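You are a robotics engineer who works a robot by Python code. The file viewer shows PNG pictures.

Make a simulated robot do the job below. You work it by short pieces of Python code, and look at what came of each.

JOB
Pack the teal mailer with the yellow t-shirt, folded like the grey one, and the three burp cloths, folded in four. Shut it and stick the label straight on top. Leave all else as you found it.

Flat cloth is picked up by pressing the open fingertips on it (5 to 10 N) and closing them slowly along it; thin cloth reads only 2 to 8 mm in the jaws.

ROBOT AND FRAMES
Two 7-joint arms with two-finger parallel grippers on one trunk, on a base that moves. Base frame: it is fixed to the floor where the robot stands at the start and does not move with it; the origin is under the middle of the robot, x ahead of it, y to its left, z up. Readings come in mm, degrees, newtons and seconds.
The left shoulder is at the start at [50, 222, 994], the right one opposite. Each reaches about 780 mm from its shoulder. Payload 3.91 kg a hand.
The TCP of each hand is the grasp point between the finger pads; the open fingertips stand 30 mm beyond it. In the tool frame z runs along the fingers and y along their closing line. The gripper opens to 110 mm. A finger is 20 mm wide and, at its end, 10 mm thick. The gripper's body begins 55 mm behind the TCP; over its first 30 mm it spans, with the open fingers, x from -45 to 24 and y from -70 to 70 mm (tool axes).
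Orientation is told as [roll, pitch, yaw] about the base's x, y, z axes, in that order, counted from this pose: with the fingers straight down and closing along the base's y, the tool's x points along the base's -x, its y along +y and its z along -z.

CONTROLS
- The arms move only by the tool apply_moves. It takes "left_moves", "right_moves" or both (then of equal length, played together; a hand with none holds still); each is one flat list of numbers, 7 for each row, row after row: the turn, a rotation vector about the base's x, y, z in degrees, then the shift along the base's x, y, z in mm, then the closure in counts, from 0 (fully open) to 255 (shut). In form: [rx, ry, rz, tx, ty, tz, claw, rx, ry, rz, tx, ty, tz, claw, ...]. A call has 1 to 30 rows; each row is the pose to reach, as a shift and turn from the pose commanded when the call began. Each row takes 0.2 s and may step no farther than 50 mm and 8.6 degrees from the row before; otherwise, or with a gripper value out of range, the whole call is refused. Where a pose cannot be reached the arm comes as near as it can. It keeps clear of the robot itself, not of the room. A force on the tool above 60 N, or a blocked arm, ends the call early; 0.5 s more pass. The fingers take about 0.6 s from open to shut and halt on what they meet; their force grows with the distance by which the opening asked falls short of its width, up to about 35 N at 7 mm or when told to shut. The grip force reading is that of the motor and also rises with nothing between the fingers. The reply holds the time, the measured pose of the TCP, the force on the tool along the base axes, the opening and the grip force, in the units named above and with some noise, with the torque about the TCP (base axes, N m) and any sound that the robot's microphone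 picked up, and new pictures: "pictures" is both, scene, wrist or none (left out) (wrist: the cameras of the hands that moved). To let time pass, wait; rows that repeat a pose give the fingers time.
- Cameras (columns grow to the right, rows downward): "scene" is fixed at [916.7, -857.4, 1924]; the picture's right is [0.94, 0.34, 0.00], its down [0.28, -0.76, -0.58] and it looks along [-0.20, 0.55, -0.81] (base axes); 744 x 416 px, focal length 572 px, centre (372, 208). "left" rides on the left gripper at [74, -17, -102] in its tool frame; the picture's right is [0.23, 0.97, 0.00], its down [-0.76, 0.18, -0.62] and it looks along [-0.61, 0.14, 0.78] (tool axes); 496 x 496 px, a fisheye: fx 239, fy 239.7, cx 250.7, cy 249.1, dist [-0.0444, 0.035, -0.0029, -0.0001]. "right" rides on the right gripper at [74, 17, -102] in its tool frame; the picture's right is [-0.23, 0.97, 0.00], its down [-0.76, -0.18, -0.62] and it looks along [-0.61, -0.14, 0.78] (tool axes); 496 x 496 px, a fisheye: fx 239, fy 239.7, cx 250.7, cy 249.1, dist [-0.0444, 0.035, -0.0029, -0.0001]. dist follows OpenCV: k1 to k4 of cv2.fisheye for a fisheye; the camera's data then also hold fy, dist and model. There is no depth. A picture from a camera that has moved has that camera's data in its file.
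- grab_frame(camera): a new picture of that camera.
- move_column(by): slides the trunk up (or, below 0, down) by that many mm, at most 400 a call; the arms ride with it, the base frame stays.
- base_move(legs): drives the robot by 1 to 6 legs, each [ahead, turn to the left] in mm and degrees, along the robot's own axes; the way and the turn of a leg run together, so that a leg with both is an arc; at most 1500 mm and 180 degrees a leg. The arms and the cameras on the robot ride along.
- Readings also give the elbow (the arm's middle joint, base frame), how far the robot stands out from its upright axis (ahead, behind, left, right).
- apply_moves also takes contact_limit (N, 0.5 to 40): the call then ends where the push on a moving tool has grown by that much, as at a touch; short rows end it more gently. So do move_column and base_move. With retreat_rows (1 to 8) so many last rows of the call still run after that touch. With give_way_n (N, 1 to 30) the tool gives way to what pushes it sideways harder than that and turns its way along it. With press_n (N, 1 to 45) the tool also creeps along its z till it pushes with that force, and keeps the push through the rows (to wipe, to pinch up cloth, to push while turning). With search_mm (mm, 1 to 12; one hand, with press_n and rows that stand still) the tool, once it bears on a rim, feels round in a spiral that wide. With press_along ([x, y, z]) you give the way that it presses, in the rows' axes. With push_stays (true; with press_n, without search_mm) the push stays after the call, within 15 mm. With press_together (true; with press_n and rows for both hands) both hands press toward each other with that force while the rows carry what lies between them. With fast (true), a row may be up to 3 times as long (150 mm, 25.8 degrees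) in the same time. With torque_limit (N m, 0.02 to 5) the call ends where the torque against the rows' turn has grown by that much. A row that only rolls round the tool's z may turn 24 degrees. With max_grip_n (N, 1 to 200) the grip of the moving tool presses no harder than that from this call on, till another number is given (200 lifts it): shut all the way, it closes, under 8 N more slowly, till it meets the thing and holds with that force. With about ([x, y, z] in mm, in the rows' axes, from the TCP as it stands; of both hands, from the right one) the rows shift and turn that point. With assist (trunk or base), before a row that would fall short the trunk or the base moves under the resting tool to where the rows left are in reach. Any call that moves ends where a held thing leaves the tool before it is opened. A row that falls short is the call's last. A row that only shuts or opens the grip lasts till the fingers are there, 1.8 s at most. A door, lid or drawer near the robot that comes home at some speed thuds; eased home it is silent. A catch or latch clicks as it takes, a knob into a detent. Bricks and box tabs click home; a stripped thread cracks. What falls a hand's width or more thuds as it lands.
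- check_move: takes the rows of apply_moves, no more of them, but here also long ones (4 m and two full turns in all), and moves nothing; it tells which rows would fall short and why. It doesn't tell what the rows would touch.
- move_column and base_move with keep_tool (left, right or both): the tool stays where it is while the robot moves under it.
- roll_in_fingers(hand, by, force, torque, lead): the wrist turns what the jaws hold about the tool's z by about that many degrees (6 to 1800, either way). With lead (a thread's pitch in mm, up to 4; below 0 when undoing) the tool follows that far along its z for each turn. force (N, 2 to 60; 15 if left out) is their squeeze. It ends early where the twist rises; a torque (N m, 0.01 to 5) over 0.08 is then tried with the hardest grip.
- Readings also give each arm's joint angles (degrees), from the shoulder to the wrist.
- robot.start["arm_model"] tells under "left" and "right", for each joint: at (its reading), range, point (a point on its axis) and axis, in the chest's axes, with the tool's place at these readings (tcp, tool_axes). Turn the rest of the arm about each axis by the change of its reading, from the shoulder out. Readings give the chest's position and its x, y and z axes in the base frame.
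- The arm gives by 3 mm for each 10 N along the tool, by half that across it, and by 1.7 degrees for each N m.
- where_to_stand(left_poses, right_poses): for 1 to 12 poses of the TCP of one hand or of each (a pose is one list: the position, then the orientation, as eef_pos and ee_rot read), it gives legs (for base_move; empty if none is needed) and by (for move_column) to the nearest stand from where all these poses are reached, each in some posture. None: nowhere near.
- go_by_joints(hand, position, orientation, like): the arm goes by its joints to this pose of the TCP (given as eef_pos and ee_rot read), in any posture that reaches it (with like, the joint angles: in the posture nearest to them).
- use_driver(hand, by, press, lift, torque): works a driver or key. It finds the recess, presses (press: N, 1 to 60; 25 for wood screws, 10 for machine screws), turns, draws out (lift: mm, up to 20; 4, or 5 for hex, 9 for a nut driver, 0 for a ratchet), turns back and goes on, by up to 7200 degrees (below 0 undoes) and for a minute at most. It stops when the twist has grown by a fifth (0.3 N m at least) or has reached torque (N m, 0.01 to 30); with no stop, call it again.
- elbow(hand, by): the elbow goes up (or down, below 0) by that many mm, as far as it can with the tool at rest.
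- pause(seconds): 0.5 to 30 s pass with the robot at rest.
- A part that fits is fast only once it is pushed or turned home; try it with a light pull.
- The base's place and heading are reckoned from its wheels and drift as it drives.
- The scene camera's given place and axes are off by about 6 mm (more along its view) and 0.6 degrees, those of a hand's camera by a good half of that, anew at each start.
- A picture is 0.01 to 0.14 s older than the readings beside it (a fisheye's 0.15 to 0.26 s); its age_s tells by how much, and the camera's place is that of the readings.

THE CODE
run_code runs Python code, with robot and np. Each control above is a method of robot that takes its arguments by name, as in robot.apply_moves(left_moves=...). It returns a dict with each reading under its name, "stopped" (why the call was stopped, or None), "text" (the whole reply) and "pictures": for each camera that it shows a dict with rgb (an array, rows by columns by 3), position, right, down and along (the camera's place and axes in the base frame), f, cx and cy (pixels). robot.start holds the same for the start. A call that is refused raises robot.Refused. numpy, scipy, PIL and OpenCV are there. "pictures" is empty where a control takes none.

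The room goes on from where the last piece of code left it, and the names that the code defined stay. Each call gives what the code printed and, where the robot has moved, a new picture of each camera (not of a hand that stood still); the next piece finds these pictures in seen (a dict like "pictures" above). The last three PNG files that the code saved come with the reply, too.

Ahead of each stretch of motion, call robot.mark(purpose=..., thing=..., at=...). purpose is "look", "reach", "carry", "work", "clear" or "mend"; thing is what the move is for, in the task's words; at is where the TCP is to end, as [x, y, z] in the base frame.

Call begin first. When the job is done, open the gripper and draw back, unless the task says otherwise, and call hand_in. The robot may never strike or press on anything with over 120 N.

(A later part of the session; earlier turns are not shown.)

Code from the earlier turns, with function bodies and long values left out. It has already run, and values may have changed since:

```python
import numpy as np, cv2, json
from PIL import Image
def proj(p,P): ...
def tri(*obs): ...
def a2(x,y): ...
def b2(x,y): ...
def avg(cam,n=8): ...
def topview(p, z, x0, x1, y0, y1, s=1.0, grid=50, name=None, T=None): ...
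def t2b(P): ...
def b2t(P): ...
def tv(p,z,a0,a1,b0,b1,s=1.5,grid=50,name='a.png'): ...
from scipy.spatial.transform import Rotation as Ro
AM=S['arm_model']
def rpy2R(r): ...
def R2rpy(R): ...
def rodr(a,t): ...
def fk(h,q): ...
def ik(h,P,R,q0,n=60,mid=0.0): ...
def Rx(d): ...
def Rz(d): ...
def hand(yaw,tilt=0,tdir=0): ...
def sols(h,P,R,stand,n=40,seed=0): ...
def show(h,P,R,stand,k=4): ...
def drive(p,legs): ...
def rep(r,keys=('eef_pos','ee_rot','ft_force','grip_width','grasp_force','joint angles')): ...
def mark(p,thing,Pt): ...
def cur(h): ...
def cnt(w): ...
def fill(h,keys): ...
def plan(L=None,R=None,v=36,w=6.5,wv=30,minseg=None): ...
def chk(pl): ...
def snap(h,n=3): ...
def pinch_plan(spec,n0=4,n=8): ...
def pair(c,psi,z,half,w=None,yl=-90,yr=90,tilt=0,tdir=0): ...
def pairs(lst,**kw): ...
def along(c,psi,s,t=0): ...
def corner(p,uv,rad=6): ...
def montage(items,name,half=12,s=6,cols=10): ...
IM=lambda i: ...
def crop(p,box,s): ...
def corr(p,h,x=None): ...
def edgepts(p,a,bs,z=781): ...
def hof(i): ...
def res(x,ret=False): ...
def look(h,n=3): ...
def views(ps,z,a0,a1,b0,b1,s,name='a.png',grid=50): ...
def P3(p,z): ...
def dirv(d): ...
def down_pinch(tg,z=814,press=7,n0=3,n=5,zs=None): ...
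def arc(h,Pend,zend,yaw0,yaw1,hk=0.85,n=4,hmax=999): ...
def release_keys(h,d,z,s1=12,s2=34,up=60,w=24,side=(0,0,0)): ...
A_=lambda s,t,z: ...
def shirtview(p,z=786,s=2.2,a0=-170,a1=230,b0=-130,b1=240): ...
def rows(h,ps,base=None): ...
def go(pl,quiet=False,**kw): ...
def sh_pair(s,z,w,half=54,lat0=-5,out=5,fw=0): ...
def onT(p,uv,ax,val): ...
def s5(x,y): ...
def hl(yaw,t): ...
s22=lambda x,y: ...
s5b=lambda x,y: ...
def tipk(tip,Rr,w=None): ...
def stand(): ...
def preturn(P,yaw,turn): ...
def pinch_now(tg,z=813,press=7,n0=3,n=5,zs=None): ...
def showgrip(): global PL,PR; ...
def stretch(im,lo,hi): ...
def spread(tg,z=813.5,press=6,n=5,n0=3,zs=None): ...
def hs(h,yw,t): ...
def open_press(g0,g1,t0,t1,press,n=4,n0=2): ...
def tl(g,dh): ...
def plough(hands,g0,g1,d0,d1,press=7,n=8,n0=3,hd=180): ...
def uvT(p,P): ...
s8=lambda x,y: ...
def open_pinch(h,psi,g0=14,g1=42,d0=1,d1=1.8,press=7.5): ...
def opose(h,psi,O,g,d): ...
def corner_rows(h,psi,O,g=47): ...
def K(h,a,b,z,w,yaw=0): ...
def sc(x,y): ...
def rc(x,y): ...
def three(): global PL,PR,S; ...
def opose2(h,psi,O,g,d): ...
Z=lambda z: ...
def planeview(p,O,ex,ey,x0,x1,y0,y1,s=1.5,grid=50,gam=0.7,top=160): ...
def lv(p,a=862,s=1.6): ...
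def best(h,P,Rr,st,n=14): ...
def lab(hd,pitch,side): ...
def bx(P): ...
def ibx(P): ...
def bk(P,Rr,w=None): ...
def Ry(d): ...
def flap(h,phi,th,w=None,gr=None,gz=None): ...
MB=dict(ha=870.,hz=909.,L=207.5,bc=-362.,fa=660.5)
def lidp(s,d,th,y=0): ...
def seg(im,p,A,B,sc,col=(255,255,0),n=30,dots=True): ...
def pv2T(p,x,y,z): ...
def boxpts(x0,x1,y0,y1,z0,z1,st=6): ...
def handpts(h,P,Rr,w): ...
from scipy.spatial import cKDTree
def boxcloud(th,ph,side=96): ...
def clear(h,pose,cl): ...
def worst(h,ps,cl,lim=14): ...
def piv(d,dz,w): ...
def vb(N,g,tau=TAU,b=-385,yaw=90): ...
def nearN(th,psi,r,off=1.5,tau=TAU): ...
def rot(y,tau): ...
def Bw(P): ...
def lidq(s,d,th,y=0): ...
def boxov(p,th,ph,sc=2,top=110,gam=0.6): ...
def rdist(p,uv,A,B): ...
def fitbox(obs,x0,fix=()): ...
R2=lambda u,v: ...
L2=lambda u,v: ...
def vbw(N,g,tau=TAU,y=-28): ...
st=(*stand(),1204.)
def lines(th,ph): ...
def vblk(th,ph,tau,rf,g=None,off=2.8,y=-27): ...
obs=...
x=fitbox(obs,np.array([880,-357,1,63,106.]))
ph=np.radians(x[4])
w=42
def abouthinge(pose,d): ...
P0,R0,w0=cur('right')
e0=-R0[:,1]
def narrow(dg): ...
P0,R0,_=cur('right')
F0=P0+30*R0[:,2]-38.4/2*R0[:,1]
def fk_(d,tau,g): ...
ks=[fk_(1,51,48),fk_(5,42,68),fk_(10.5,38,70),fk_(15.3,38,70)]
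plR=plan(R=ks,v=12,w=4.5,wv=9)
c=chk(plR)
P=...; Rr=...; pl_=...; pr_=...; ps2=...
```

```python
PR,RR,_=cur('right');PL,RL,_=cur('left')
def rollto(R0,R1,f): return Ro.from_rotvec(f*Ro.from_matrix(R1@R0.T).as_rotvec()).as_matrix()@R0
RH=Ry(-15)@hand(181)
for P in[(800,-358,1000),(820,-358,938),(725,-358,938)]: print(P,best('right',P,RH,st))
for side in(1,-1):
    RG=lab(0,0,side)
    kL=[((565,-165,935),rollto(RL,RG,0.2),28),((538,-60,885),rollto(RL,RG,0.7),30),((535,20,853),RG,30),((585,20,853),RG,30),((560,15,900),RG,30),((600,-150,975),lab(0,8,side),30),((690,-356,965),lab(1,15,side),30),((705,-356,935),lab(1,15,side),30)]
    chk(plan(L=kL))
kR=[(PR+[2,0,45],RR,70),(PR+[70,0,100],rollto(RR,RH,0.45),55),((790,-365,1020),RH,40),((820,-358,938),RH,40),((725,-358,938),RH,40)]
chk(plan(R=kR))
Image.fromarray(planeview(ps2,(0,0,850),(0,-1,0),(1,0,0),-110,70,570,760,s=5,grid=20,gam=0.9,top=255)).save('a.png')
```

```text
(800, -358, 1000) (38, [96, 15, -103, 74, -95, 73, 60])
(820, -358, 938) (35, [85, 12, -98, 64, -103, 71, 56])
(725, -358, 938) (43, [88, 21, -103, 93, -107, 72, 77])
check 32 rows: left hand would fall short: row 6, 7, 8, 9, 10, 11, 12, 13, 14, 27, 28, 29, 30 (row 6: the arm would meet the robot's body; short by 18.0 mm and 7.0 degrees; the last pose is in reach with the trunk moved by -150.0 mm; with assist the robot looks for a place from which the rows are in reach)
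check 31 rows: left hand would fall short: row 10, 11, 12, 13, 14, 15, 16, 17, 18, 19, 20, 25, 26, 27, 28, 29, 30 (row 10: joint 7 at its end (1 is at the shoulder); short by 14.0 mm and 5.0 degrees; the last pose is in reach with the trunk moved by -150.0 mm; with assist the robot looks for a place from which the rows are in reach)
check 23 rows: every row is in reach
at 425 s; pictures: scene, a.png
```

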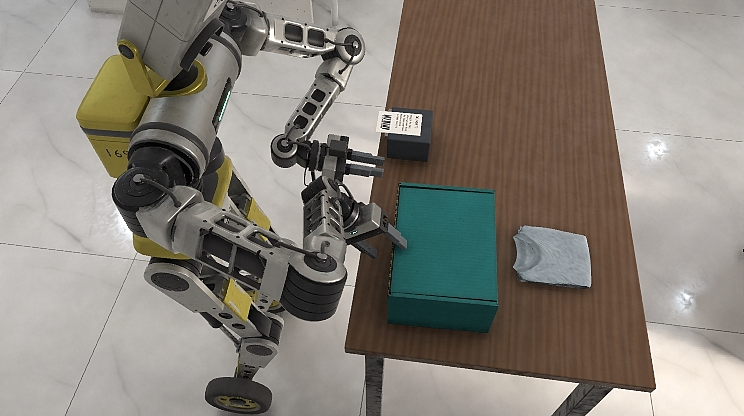

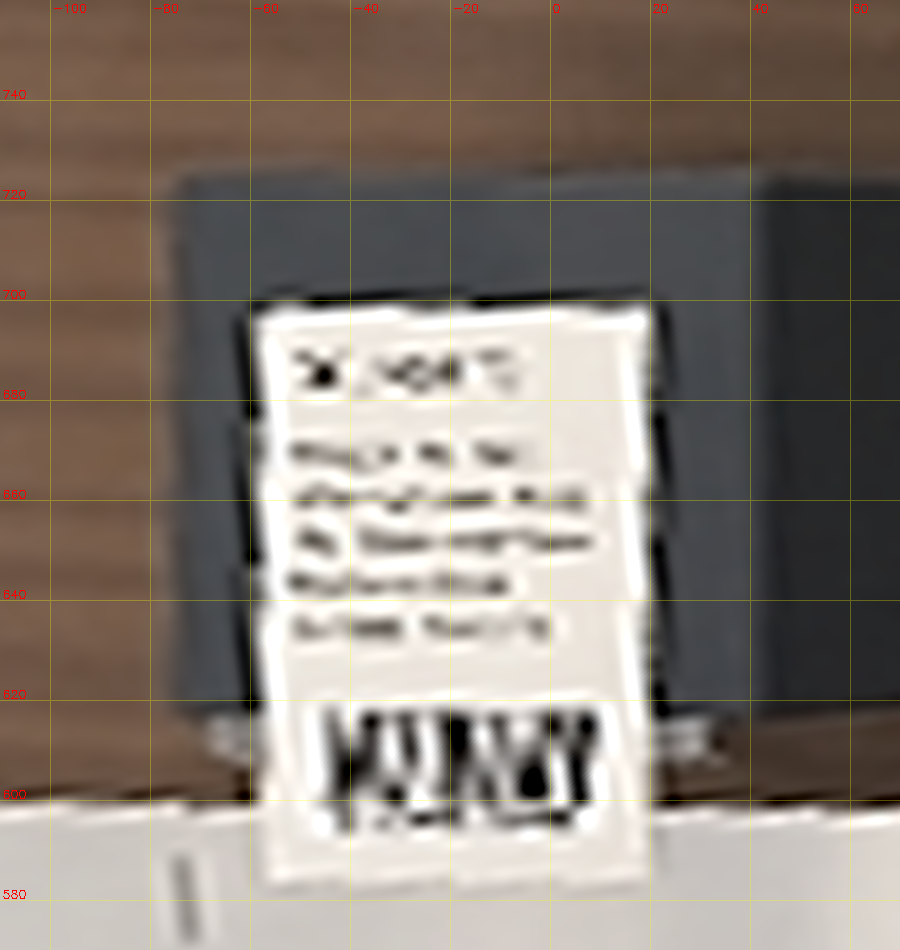

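```python
print([np.round(p) for p in AM['left']['point']] if 'point' in AM['left'] else AM['left'].keys())
def lpath(side,da,dz,db=0):
    RG=lab(0,0,side);o=np.array([da,db,dz])
    k=[((565,-165,935),rollto(RL,RG,0.2),28),((540,-60,885),rollto(RL,RG,0.7),30),((545,20,853),RG,30),((585,20,853),RG,30),((560,15,900),RG,30),((610,-150,975),lab(0,8,side),30),((690,-356,965),lab(1,15,side),30),((705,-356,935),lab(1,15,side),30)]
    return [(np.array(p)+o*(0.6 if i==0 else 1),Rr,w) for i,(p,Rr,w) in enumerate(k)]
for da,dz in[(0,100),(0,160),(0,220),(60,0),(60,100),(60,160),(120,0),(120,100)]:
    for side in(1,-1):
        pl=plan(L=lpath(side,da,dz));n=len(pl['left']);idx=np.unique(np.linspace(0,n-1,min(n,30)).round().astype(int))
        c=robot.check_move(left_moves=rows('left',[pl['left'][i] for i in idx]));print(da,dz,side,c['text'][:230])
```

```text
[array([ 50., 158.,   0.]), array([ 50., 222.,   0.]), array([135., 248.,  10.]), array([338., 290.,  39.]), array([390., 220.,  74.]), array([463.,  52., 144.]), array([463.,  52.,  89.])]
0 100 1 left hand would fall short: row 6, 7, 8, 9, 10, 11, 19, 20, 21, 22, 23, 24, 25, 26, 27, 28, 29, 30 (row 6: joint 4 at its end (1 is at the shoulder); short by 15.0 mm and 6.0 degrees; the last pose is in reach with the trunk moved
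0 100 -1 left hand would fall short: row 4, 5, 6, 7, 8, 9, 18, 19, 20, 21, 22, 23, 24, 25, 26, 27, 28, 29, 30 (row 4: joint 4 at its end (1 is at the shoulder); short by 7.0 mm and 2.0 degrees; the last pose is in reach with the trunk move
0 160 1 left hand would fall short: row 3, 4, 5, 6, 7, 8, 9, 10, 11, 12, 13, 14, 15, 16, 17, 18, 19, 20, 21, 22, 23, 24, 25, 26 (row 3: joint 4, 6 at its end (1 is at the shoulder); short by 16.0 mm and 3.0 degrees; another posture of the
0 160 -1 left hand would fall short: row 3, 4, 5, 6, 7, 8, 9, 10, 11, 12, 13, 14, 15, 16, 17, 18, 19, 20, 21, 22, 23, 24, 25 (row 3: joint 4 at its end (1 is at the shoulder); short by 23.0 mm and 4.0 degrees; another posture of the arm re
0 220 1 left hand would fall short: row 3, 4, 5, 6, 7, 8, 9, 10, 11, 12, 13, 14, 15, 16, 17, 18, 19, 20, 21, 22, 23, 24, 25, 26 (row 3: joint 4, 6 at its end (1 is at the shoulder); short by 26.0 mm and 4.0 degrees; another posture of the
0 220 -1 left hand would fall short: row 3, 4, 5, 6, 7, 8, 9, 10, 11, 12, 13, 14, 15, 16, 17, 18, 19, 20, 21, 22, 23, 24, 25 (row 3: joint 4 at its end (1 is at the shoulder); short by 27.0 mm and 3.0 degrees; another posture of the arm re
60 0 1 left hand would fall short: row 27, 28, 29, 30 (row 27: the arm would meet the other arm; short by 25.0 mm and 1.0 degrees; the last pose is in reach with the trunk moved by -150.0 mm; with assist the robot looks for a place from 
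60 0 -1 left hand would fall short: row 11, 27, 28, 29, 30 (row 11: joint 7 at its end (1 is at the shoulder); short by 10.0 mm and 5.0 degrees; the last pose is in reach with the trunk moved by -150.0 mm; with assist the robot looks for 
60 100 1 left hand would fall short: row 21, 28, 29, 30 (row 21: joint 4 at its end (1 is at the shoulder); short by 11.0 mm and 1.0 degrees; the last pose is in reach with the trunk moved by -50.0 mm; with assist the robot looks for a pla
60 100 -1 left hand would fall short: row 20, 28, 29, 30 (row 20: joint 4 at its end (1 is at the shoulder); short by 19.0 mm and 1.0 degrees; the last pose is in reach with the trunk moved by -50.0 mm; with assist the robot looks for a pla
60 160 1 left hand would fall short: row 4, 5, 6, 7, 8, 9, 10, 11, 12, 13, 19, 20, 21, 22, 23, 24, 25, 26, 27, 28 (row 4: joint 4 at its end (1 is at the shoulder); short by 12.0 mm and 4.0 degrees; another posture of the arm reaches the l
60 160 -1 left hand would fall short: row 3, 4, 5, 6, 7, 8, 9, 10, 11, 12, 13, 18, 19, 20, 21, 22, 23, 24, 25, 26, 27, 28 (row 3: joint 4 at its end (1 is at the shoulder); short by 7.0 mm and 1.0 degrees; another posture of the arm reaches
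120 0 1 left hand would fall short: row 27, 28, 29, 30 (row 27: the arm would meet the other arm; short by 33.0 mm and 1.0 degrees; the last pose is in reach with the trunk moved by -100.0 mm; with assist the robot looks for a place from 
120 0 -1 left hand would fall short: row 26, 27, 28, 29, 30 (row 26: the arm would meet the other arm; short by 6.0 mm and 0.0 degrees; the last pose is in reach with the trunk moved by -100.0 mm; with assist the robot looks for a place fr
120 100 1 every row is in reach
120 100 -1 every row is in reach
at 425 s; pictures: scene
```

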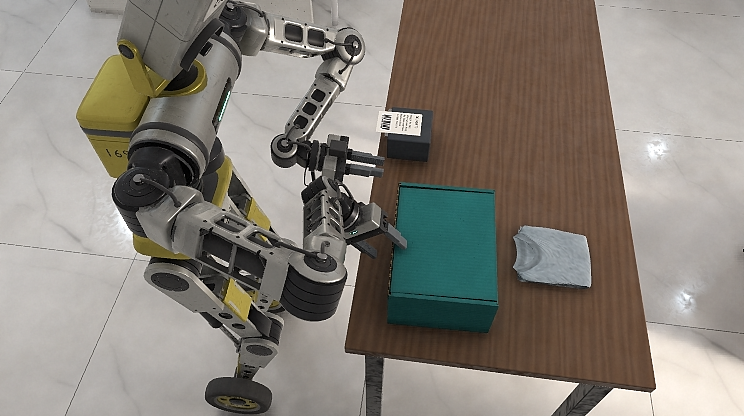

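```python
def tryL(k,**kw):
    pl=plan(L=k,**kw);n=len(pl['left']);idx=np.unique(np.linspace(0,n-1,min(n,30)).round().astype(int))
    c=robot.check_move(left_moves=rows('left',[pl['left'][i] for i in idx]));return n,c['text'][:260]
RG=lab(0,0,1)
for a1,z1,ap in[(585,900,560),(590,930,560),(585,900,545)]:
    k=[((595,-165,945),rollto(RL,RG,0.2),28),((a1,-70,z1),rollto(RL,RG,0.7),34),((ap,20,853),RG,34),((585,20,853),RG,30),((560,15,900),RG,30),((610,-150,975),lab(0,8,1),30)]
    print(a1,z1,ap,tryL(k))
for da in(30,45):
    k=[((595+da*.5,-165,945),rollto(RL,RG,0.2),28),((570+da,-70,895),rollto(RL,RG,0.7),34),((545+da,20,853),RG,34),((585+da,20,853),RG,30),((540+da,20,880),RG,30),((610+da,-150,975),lab(0,8,1),30)]
    print(da,tryL(k))
```

```text
585 900 560 (24, 'every row is in reach')
590 930 560 (24, 'every row is in reach')
585 900 545 (25, 'every row is in reach')
30 (25, 'every row is in reach')
45 (25, 'every row is in reach')
at 425 s; pictures: scene
```

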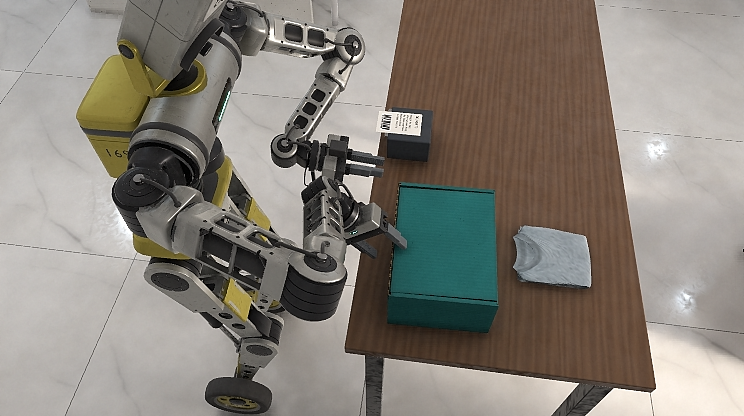

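```python
PR,RR,_=cur('right');PL,RL,_=cur('left')
RG=lab(-0.6,0,1);RH=Ry(-18)@hand(181)
kL=[((597,-180,948),rollto(RL,RG,0.12),27),((587,-85,910),rollto(RL,RG,0.62),32),((560,-22,885),rollto(RL,RG,0.92),34),((546,20,855),RG,34)]
kR=[(PR+[2,0,35],RR,70),(PR+[65,-5,92],rollto(RR,RH,0.45),58),(PR+[120,-5,112],rollto(RR,RH,0.85),46),((800,-385,1030),RH,40)]
pl=plan(L=kL,R=kR,v=34,w=7);c=chk(pl)
disp={'disp':cKDTree(boxpts(618,735,-40,77,781,850,4)),'label':cKDTree(boxpts(593,710,-21,61,849,854,3)),'table':cKDTree(boxpts(595,900,-600,200,750,781,10)),'box':cKDTree(boxpts(668,883,-503,-208,781,911,5))}
for h in('left','right'):
    print(h,[min(clear(h,p,disp).items(),key=lambda t:t[1]) for p in pl[h]])
```

```text
check 17 rows: every row is in reach
left [('f-/box', 47), ('f-/box', 47), ('f-/box', 50), ('f-/box', 57), ('f-/box', 64), ('f-/box', 73), ('f-/box', 85), ('f-/disp', 76), ('f-/disp', 61), ('f-/disp', 47), ('f-/disp', 34), ('f-/disp', 26), ('f-/label', 19), ('f-/label', 6), ('f-/label', 6), ('f-/label', 13), ('f-/label', 20)]
right [('f-/box', 11), ('f+/box', 29), ('f+/box', 26), ('f+/box', 21), ('f+/box', 21), ('f+/box', 23), ('f+/box', 30), ('f+/box', 38), ('f+/box', 45), ('f+/box', 51), ('f+/box', 57), ('f+/box', 62), ('f+/box', 68), ('f+/box', 73), ('f+/box', 78), ('f+/box', 84), ('f-/box', 87)]
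at 425 s; pictures: scene
```

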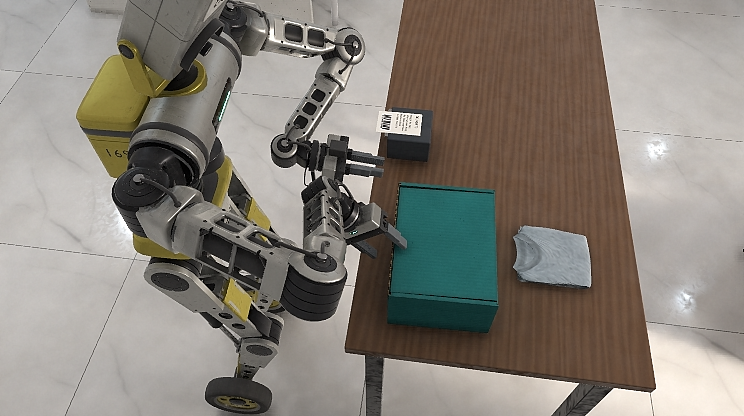

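```python
kL=[((597,-180,948),rollto(RL,RG,0.12),27),((580,-90,912),rollto(RL,RG,0.62),32),((549,-22,884),rollto(RL,RG,0.92),34),((546,20,855),RG,34)]
kR[1]=(PR+[65,-5,97],)+kR[1][1:]
pl=plan(L=kL,R=kR,v=34,w=7);c=chk(pl)
m=[min(clear('left',p,disp).values()) for p in pl['left']];print(m)
if c.get('every row is in reach') is not None and min(m)>=12:
    mark('reach','label',kL[-1][0])
    r=go(pl)
    pl_=look('left');pr_=look('right');ps2=look('scene')
    Image.fromarray(np.hstack([crop(pl_,(0,0,496,496),2),boxov(pr_,90,90,top=200,gam=0.8)])).save('a.png')
    Image.fromarray(crop(ps2,(320,90,520,350),4)).save('c.png')
```

```text
check 17 rows: every row is in reach
[47, 47, 50, 57, 64, 73, 84, 82, 67, 53, 42, 36, 22, 14, 15, 17, 20]
t 428.7 stopped None base [299.9, -255.6, 13.3] chest [299.5, -257.0, 1204.3]
   left T [545.9  19.9 854.5] F [-1.7  1.3  2.2] w 34.2 g 0.0 q [  40.   67. -125.  108.  -77.  -90.   54.] el [ 354.  177. 1098.]
   right T [ 799.3 -384.6 1029.6] F [-1.6  1.6 -0.8] w 41.7 g 0.1 q [ 107.   18. -115.   80.   94.  -65. -119.] el [ 571. -605. 1282.]
   > left joints allow a turn about the tool's z of: [230.0, -120.0] | right joints allow a turn about the tool's z of: [300.0, -50.0] | stops so far: 1
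at 429 s; pictures: scene, right, left, a.png, c.png
```

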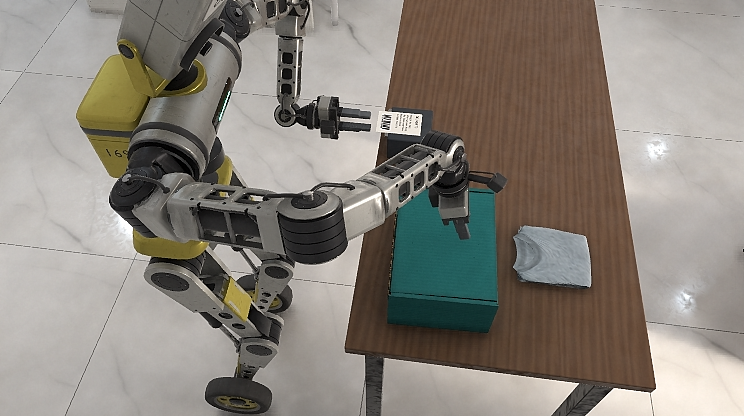

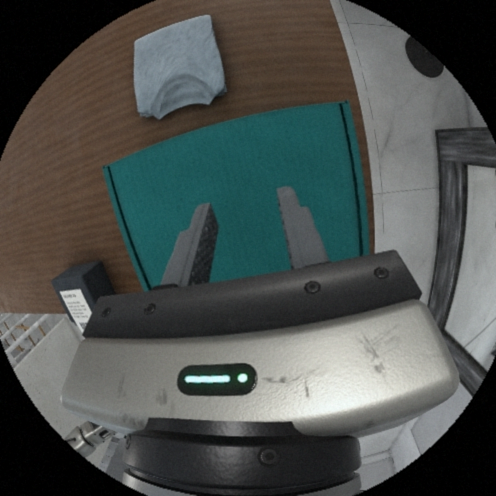

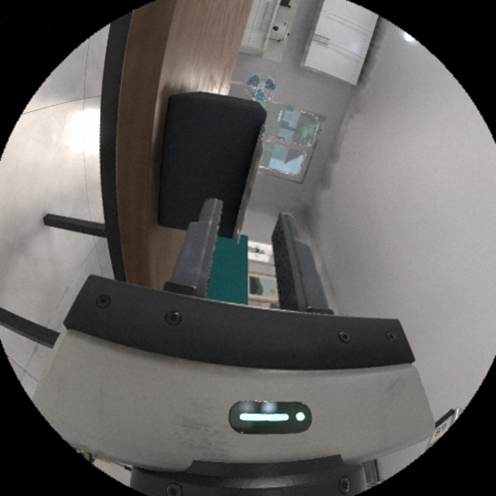

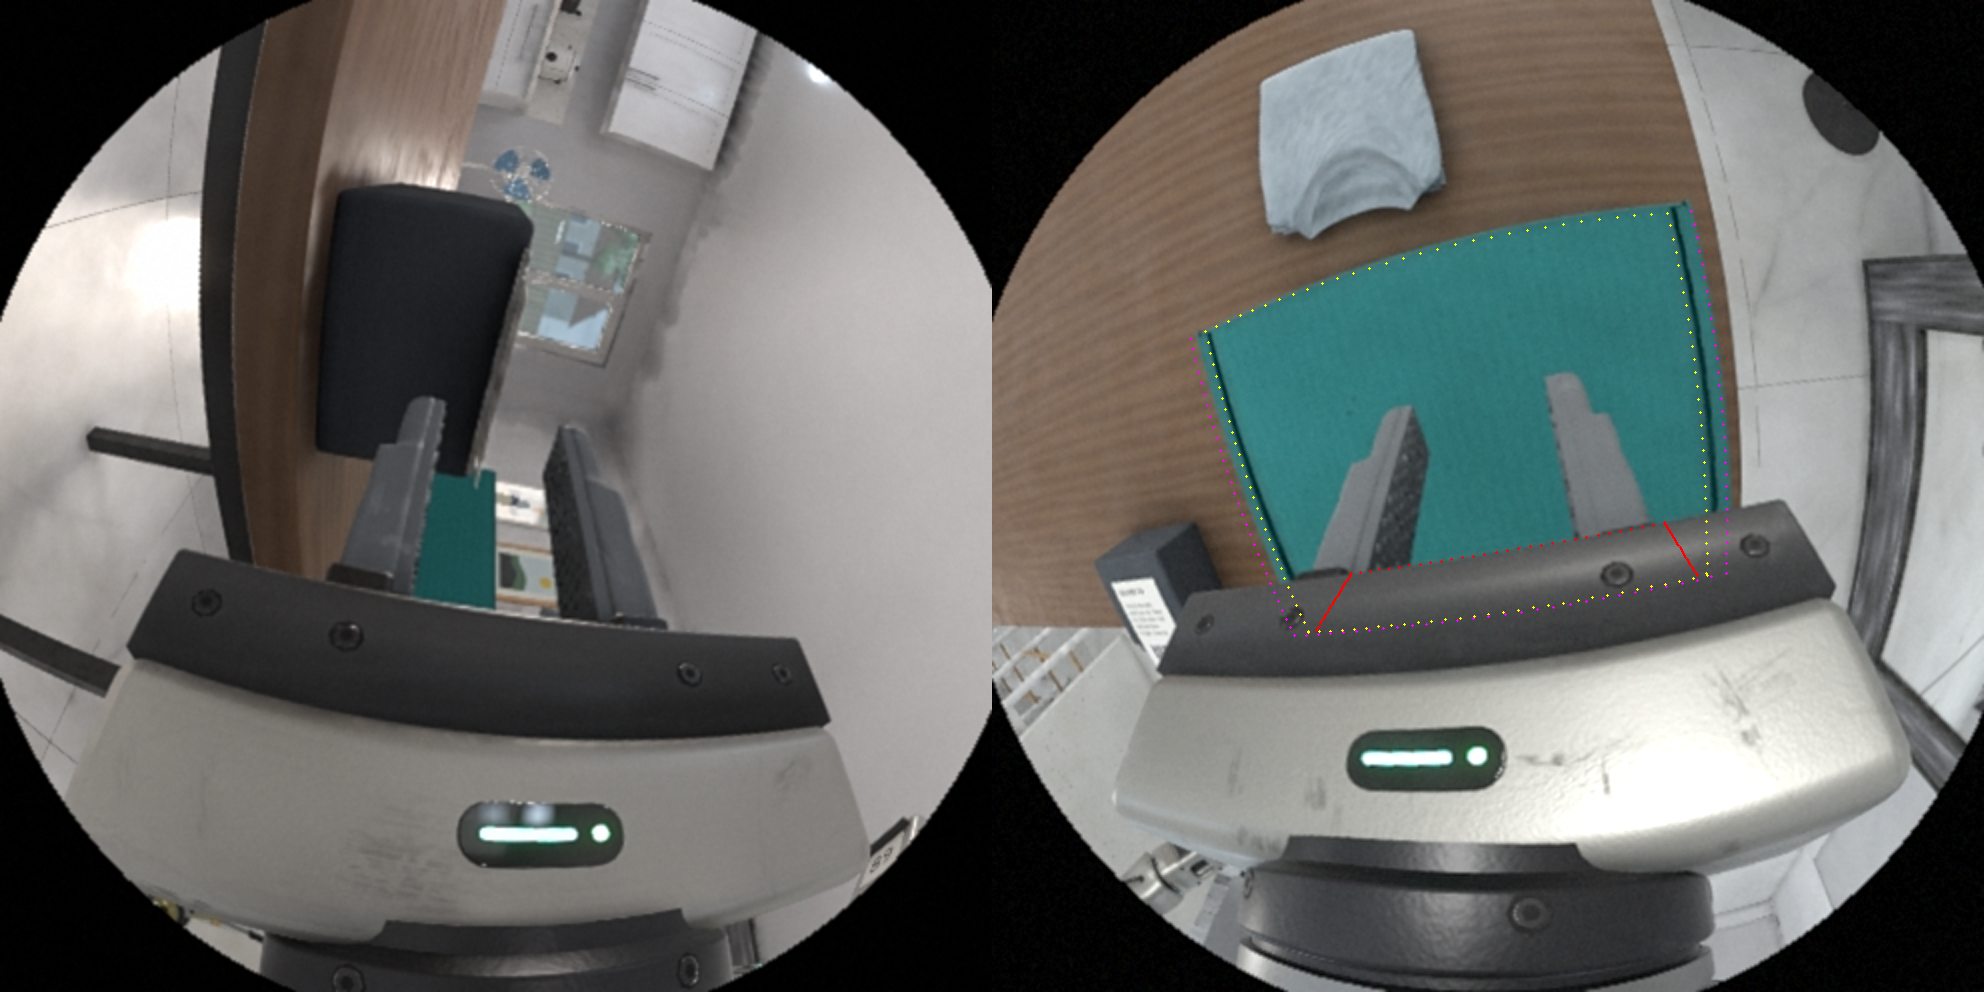

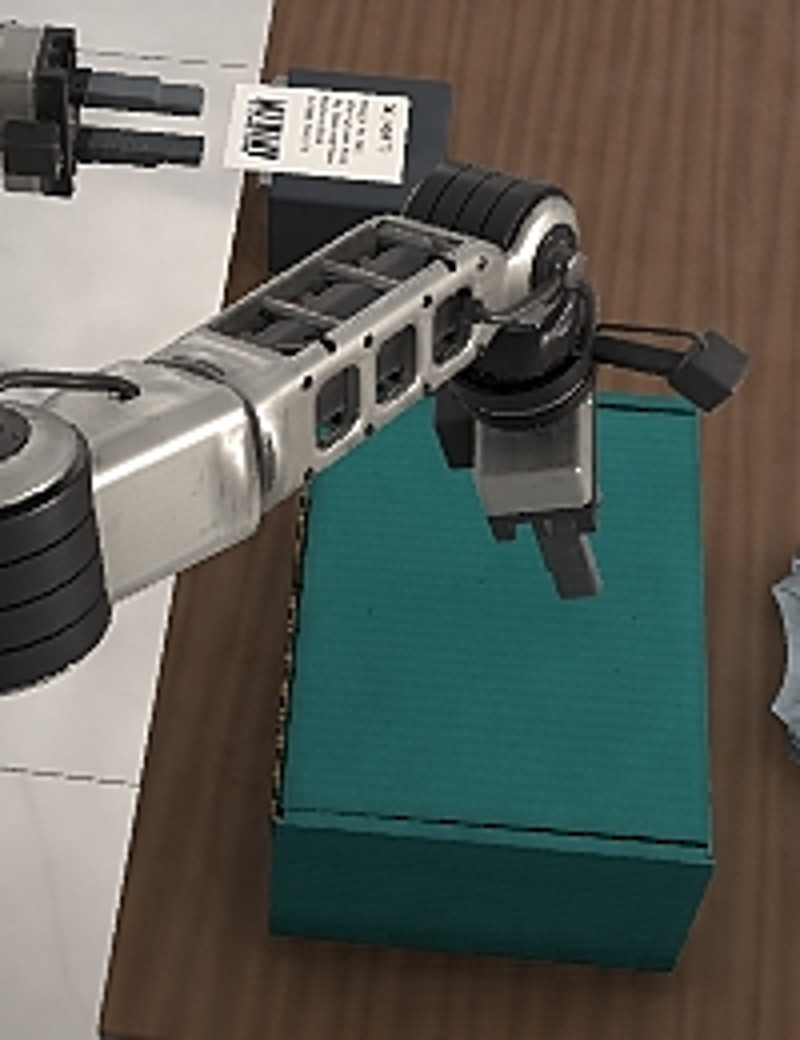

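```python
pl_=look('left',6)
A=planeview(pl_,(595,0,0),(0,-1,0),(0,0,1),-90,60,825,880,s=10,grid=10,gam=0.8,top=200)
Image.fromarray(A).save('a.png')
Image.fromarray(stretch(crop(pl_,(200,100,300,260),8),0,200)).save('b.png')
A=planeview(pr_,(0,0,910),(0,-1,0),(1,0,0),190,520,700,900,s=4,grid=20,gam=0.8,top=200)
B=planeview(ps2,(0,0,852),(0,-1,0),(1,0,0),-100,65,530,730,s=4,grid=20,gam=0.9,top=255)
Image.fromarray(np.hstack([A,B])).save('c.png')
print(b2t(pl_['position']))
```

```text
[450.85543238  96.08272606 836.58284946]
at 429 s; pictures: a.png, b.png, c.png
```

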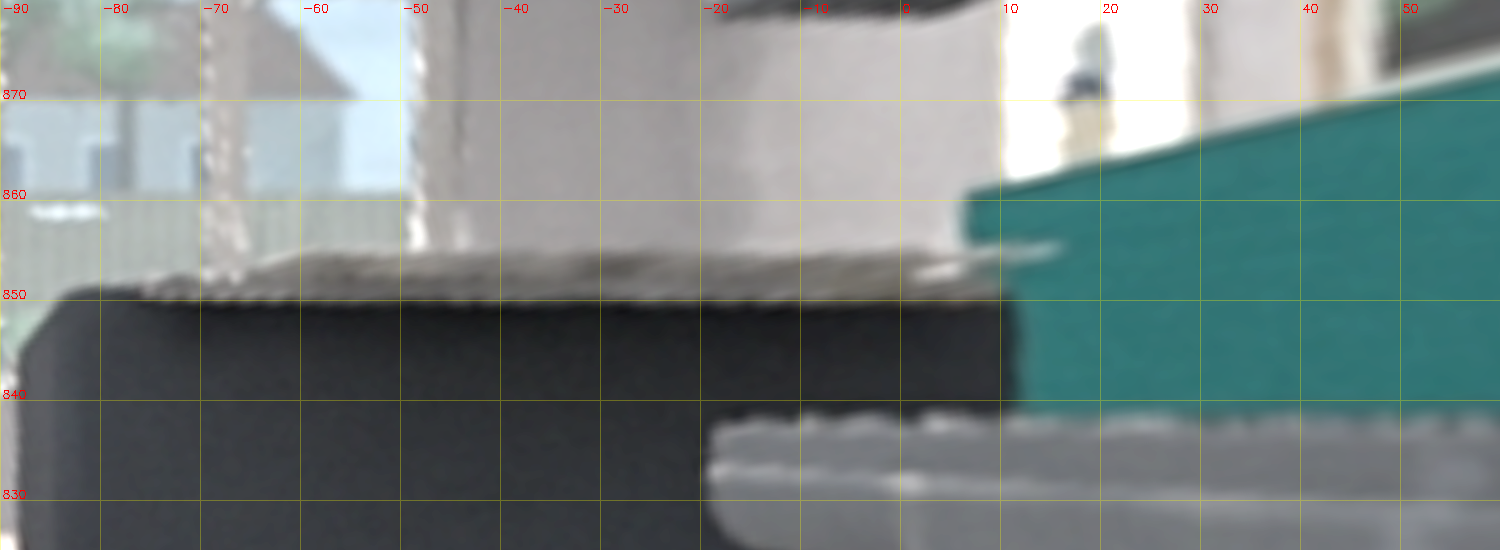

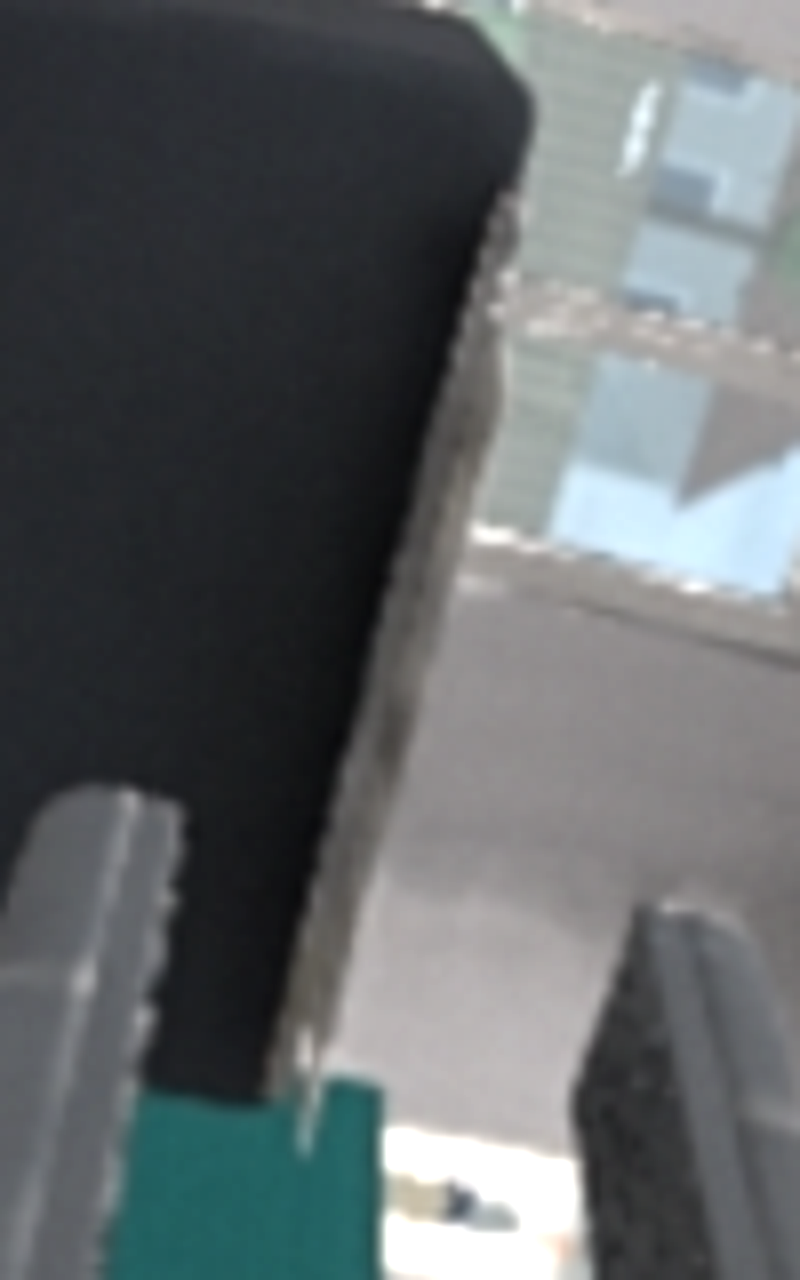

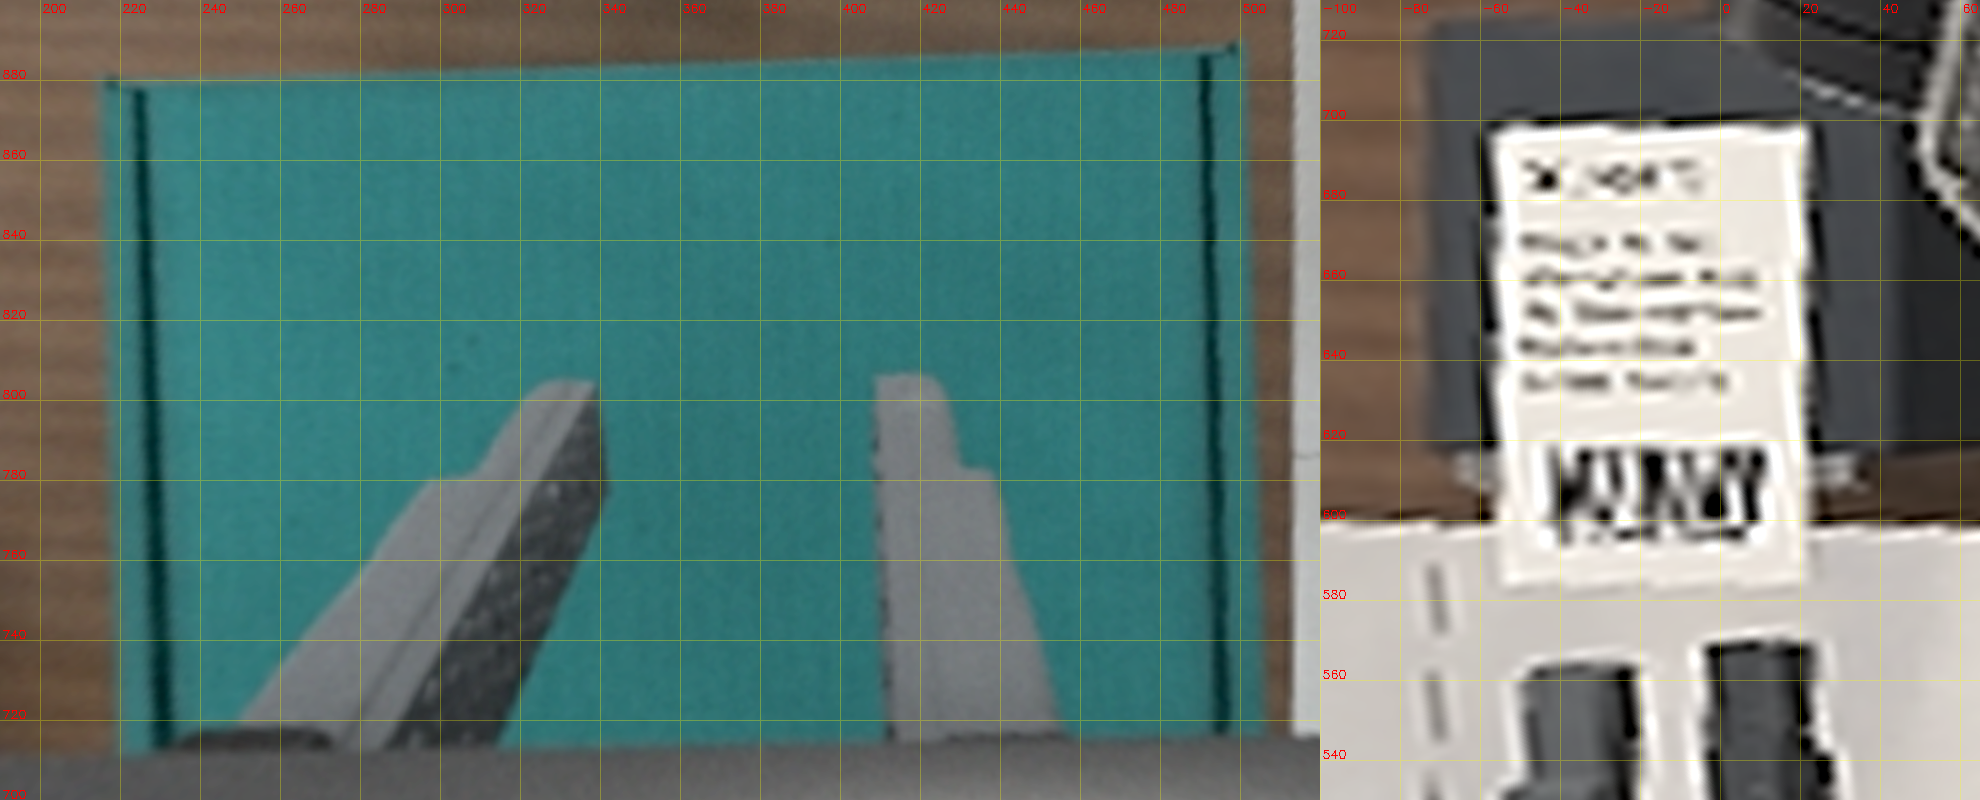

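```python
MB.update(ha=882.5,bc=-358.,yaw=1.75)
RG=lab(0,0,1)
kL=[((572,23,854.5),RG,22),((581.5,23,854.5),RG,14),((581.5,23,854.5),RG,0)]
pl=plan(L=kL,v=16,wv=8);pl['left'].append(pl['left'][-1]);c=chk(pl)
def lp(tip,pitch,hd=0,w=0): return tipk(tip,lab(hd,pitch,1),w)
peel=[lp((613,23,868),6),lp((617,23,884),13),lp((621,23,897),18),lp((621,23,912),18)]
print(tryL(kL+peel+[lp((640,-120,975),15),lp((715,-340,975),15,1),lp((738,-362,935),15,1)]))
if c.get('every row is in reach') is not None:
    mark('reach','label',kL[-1][0])
    r=go(pl,max_grip_n=200)
    pl_=look('left');ps2=look('scene',6)
    Image.fromarray(stretch(crop(pl_,(150,60,350,320),4),0,200)).save('a.png')
    Image.fromarray(planeview(ps2,(0,0,854),(0,-1,0),(1,0,0),-100,65,530,730,s=4,grid=20,gam=0.9,top=255)).save('b.png')
```

```text
check 7 rows: every row is in reach
(18, 'every row is in reach')
t 430.4 stopped None base [299.9, -255.6, 13.3] chest [299.4, -257.0, 1204.4]
   left T [581.8  22.7 855.2] F [-2.7  1.7  3.3] w 0.0 g 34.9 q [  43.   66. -122.  106.  -73.  -86.   54.] el [ 363.  175. 1098.]
   right T [ 800.  -384.6 1029.6] F [-2.   0.8 -1.7] w 41.7 g 0.1 q [ 107.   18. -115.   79.   94.  -65. -119.] el [ 571. -605. 1282.]
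   > left joints allow a turn about the tool's z of: [230.0, -120.0] | stops so far: 1
at 430 s; pictures: scene, left, a.png, b.png
```

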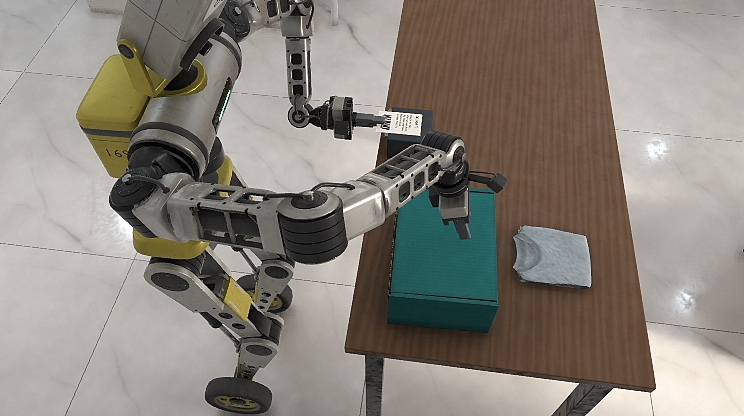

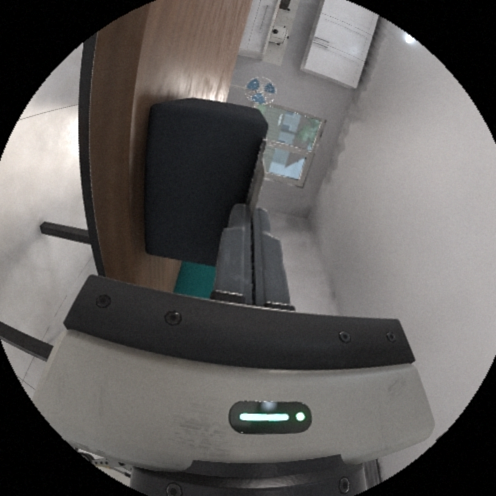

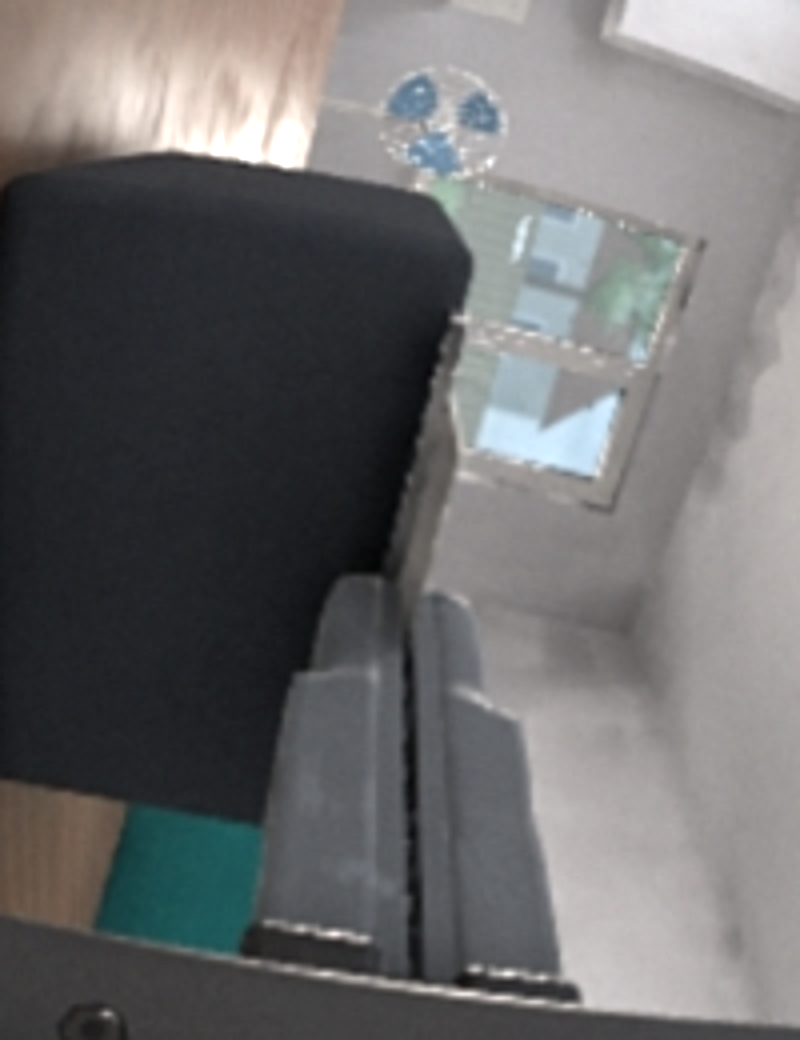

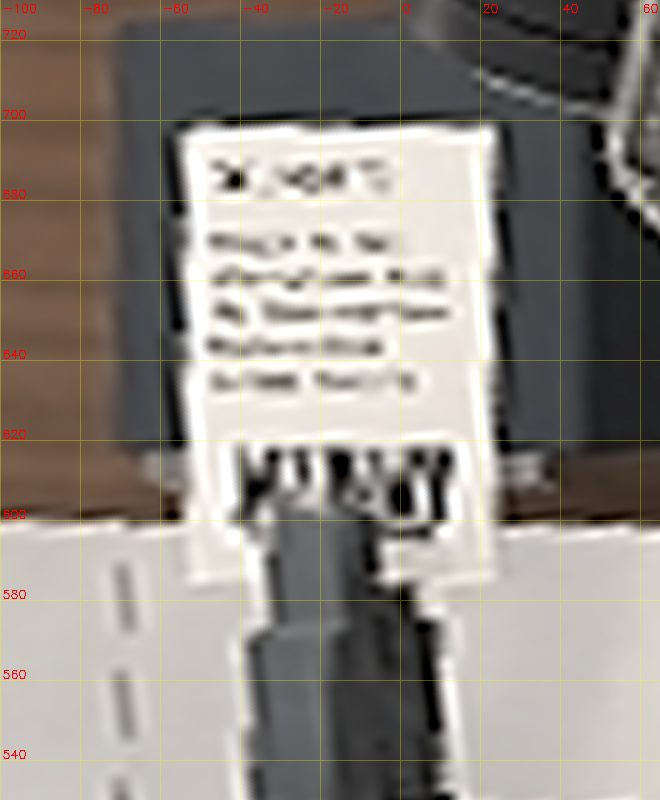

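```python
psG=ps2
pl=plan(L=peel,v=8,w=3)
mark('work','label',peel[-1][0])
r=go(pl,contact_limit=9)
pl_=look('left');ps2=look('scene',6);pr_=look('right')
Image.fromarray(crop(pl_,(0,0,496,496),2)).save('a.png')
Image.fromarray(np.hstack([crop(psG,(330,70,460,180),6),crop(ps2,(330,70,460,180),6)])).save('b.png')
```

```text
t 433.7 stopped None base [299.9, -255.6, 13.3] chest [299.6, -256.9, 1204.3]
   left T [592.7  23.5 920.7] F [0.6 1.3 0.5] w 0.0 g 35.7 q [  56.   87. -116.  130.  -52.  -58.   36.] el [ 303.  204. 1177.]
   right T [ 800.3 -384.5 1029.5] F [-1.6  1.8 -2.1] w 41.7 g 0.0 q [ 107.   18. -115.   79.   94.  -65. -119.] el [ 571. -605. 1282.]
   > left joints allow a turn about the tool's z of: [210.0, -130.0] | stops so far: 1
at 434 s; pictures: scene, left, a.png, b.png
```

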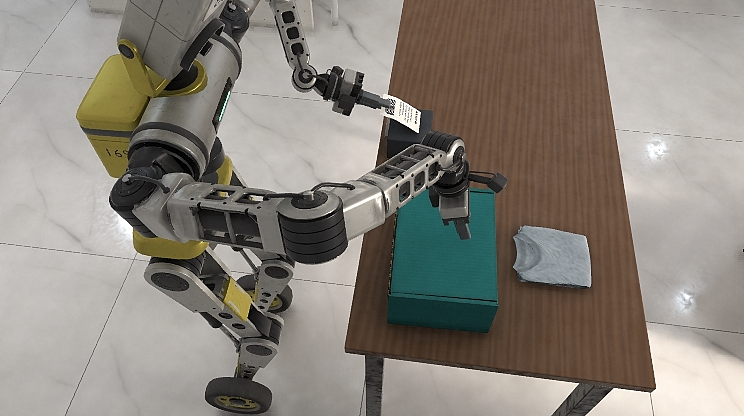

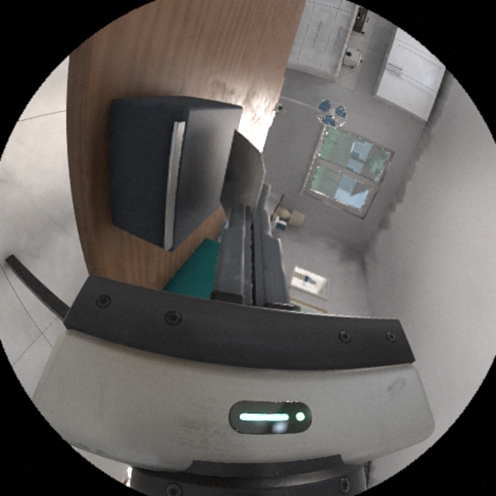

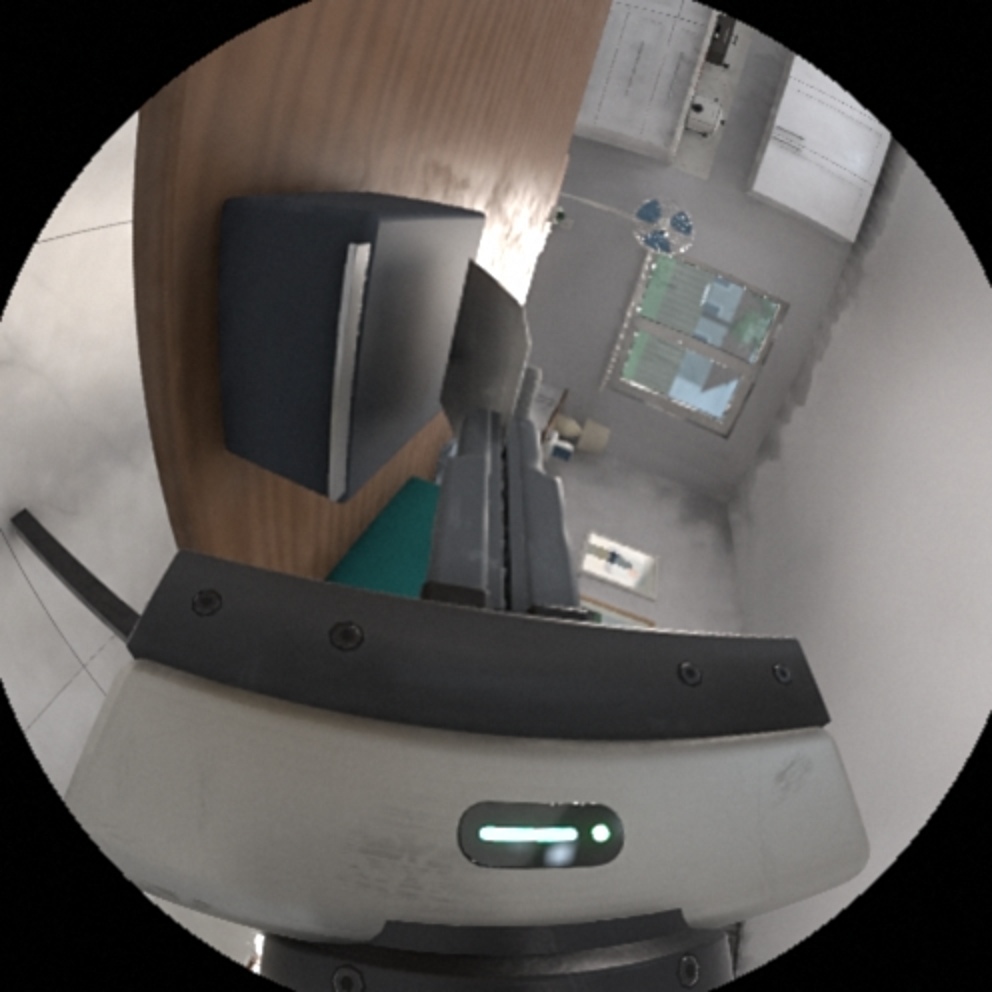

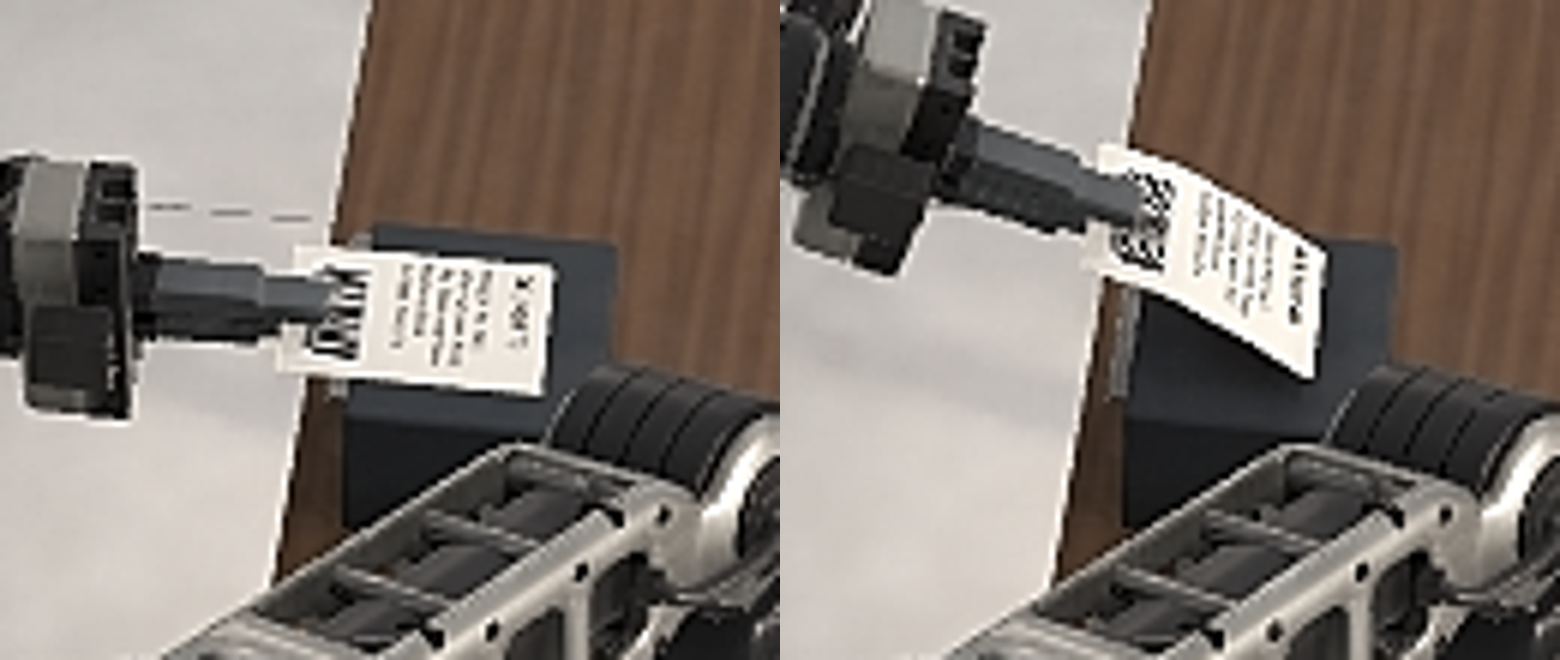

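```python
P,Rr,_=cur('left');tip=P+30*Rr[:,2];print('tip',tip.round(1))
print('far left',onT(pl_,L2(472,258),1,23.5+38.5),'far right',onT(pl_,L2(441,402),1,23.5-38.5),'near left',onT(pl_,L2(530,350),1,62))
Image.fromarray(planeview(pl_,(0,62,0),(1,0,0),(0,0,1),580,740,835,935,s=8,grid=10,gam=0.7,top=200)).save('a.png')
sc=lambda u,v:(330+(u-780)/6-0.5,70+v/6-0.5)
for nm,s_,l_ in[('FL',sc(1327,250),L2(472,258)),('FR',sc(1312,380),L2(441,402))]:
    q=dict(ps2);q['position']=np.array(q['position'])+t2b([9,7,0]);X,e=tri((q,*s_),(pl_,*l_));print(nm,b2t(X).round(1),e)
```

```text
tip [621.1  23.6 911.2]
far left [696.6  62.  865.8] far right [701.9 -15.  863.7] near left [599.5  62.  917.7]
FL [703.1  60.9 863.6] [0.1, 0.1]
FR [703. -16. 863.] [0.4, 0.4]
at 434 s; pictures: a.png
```

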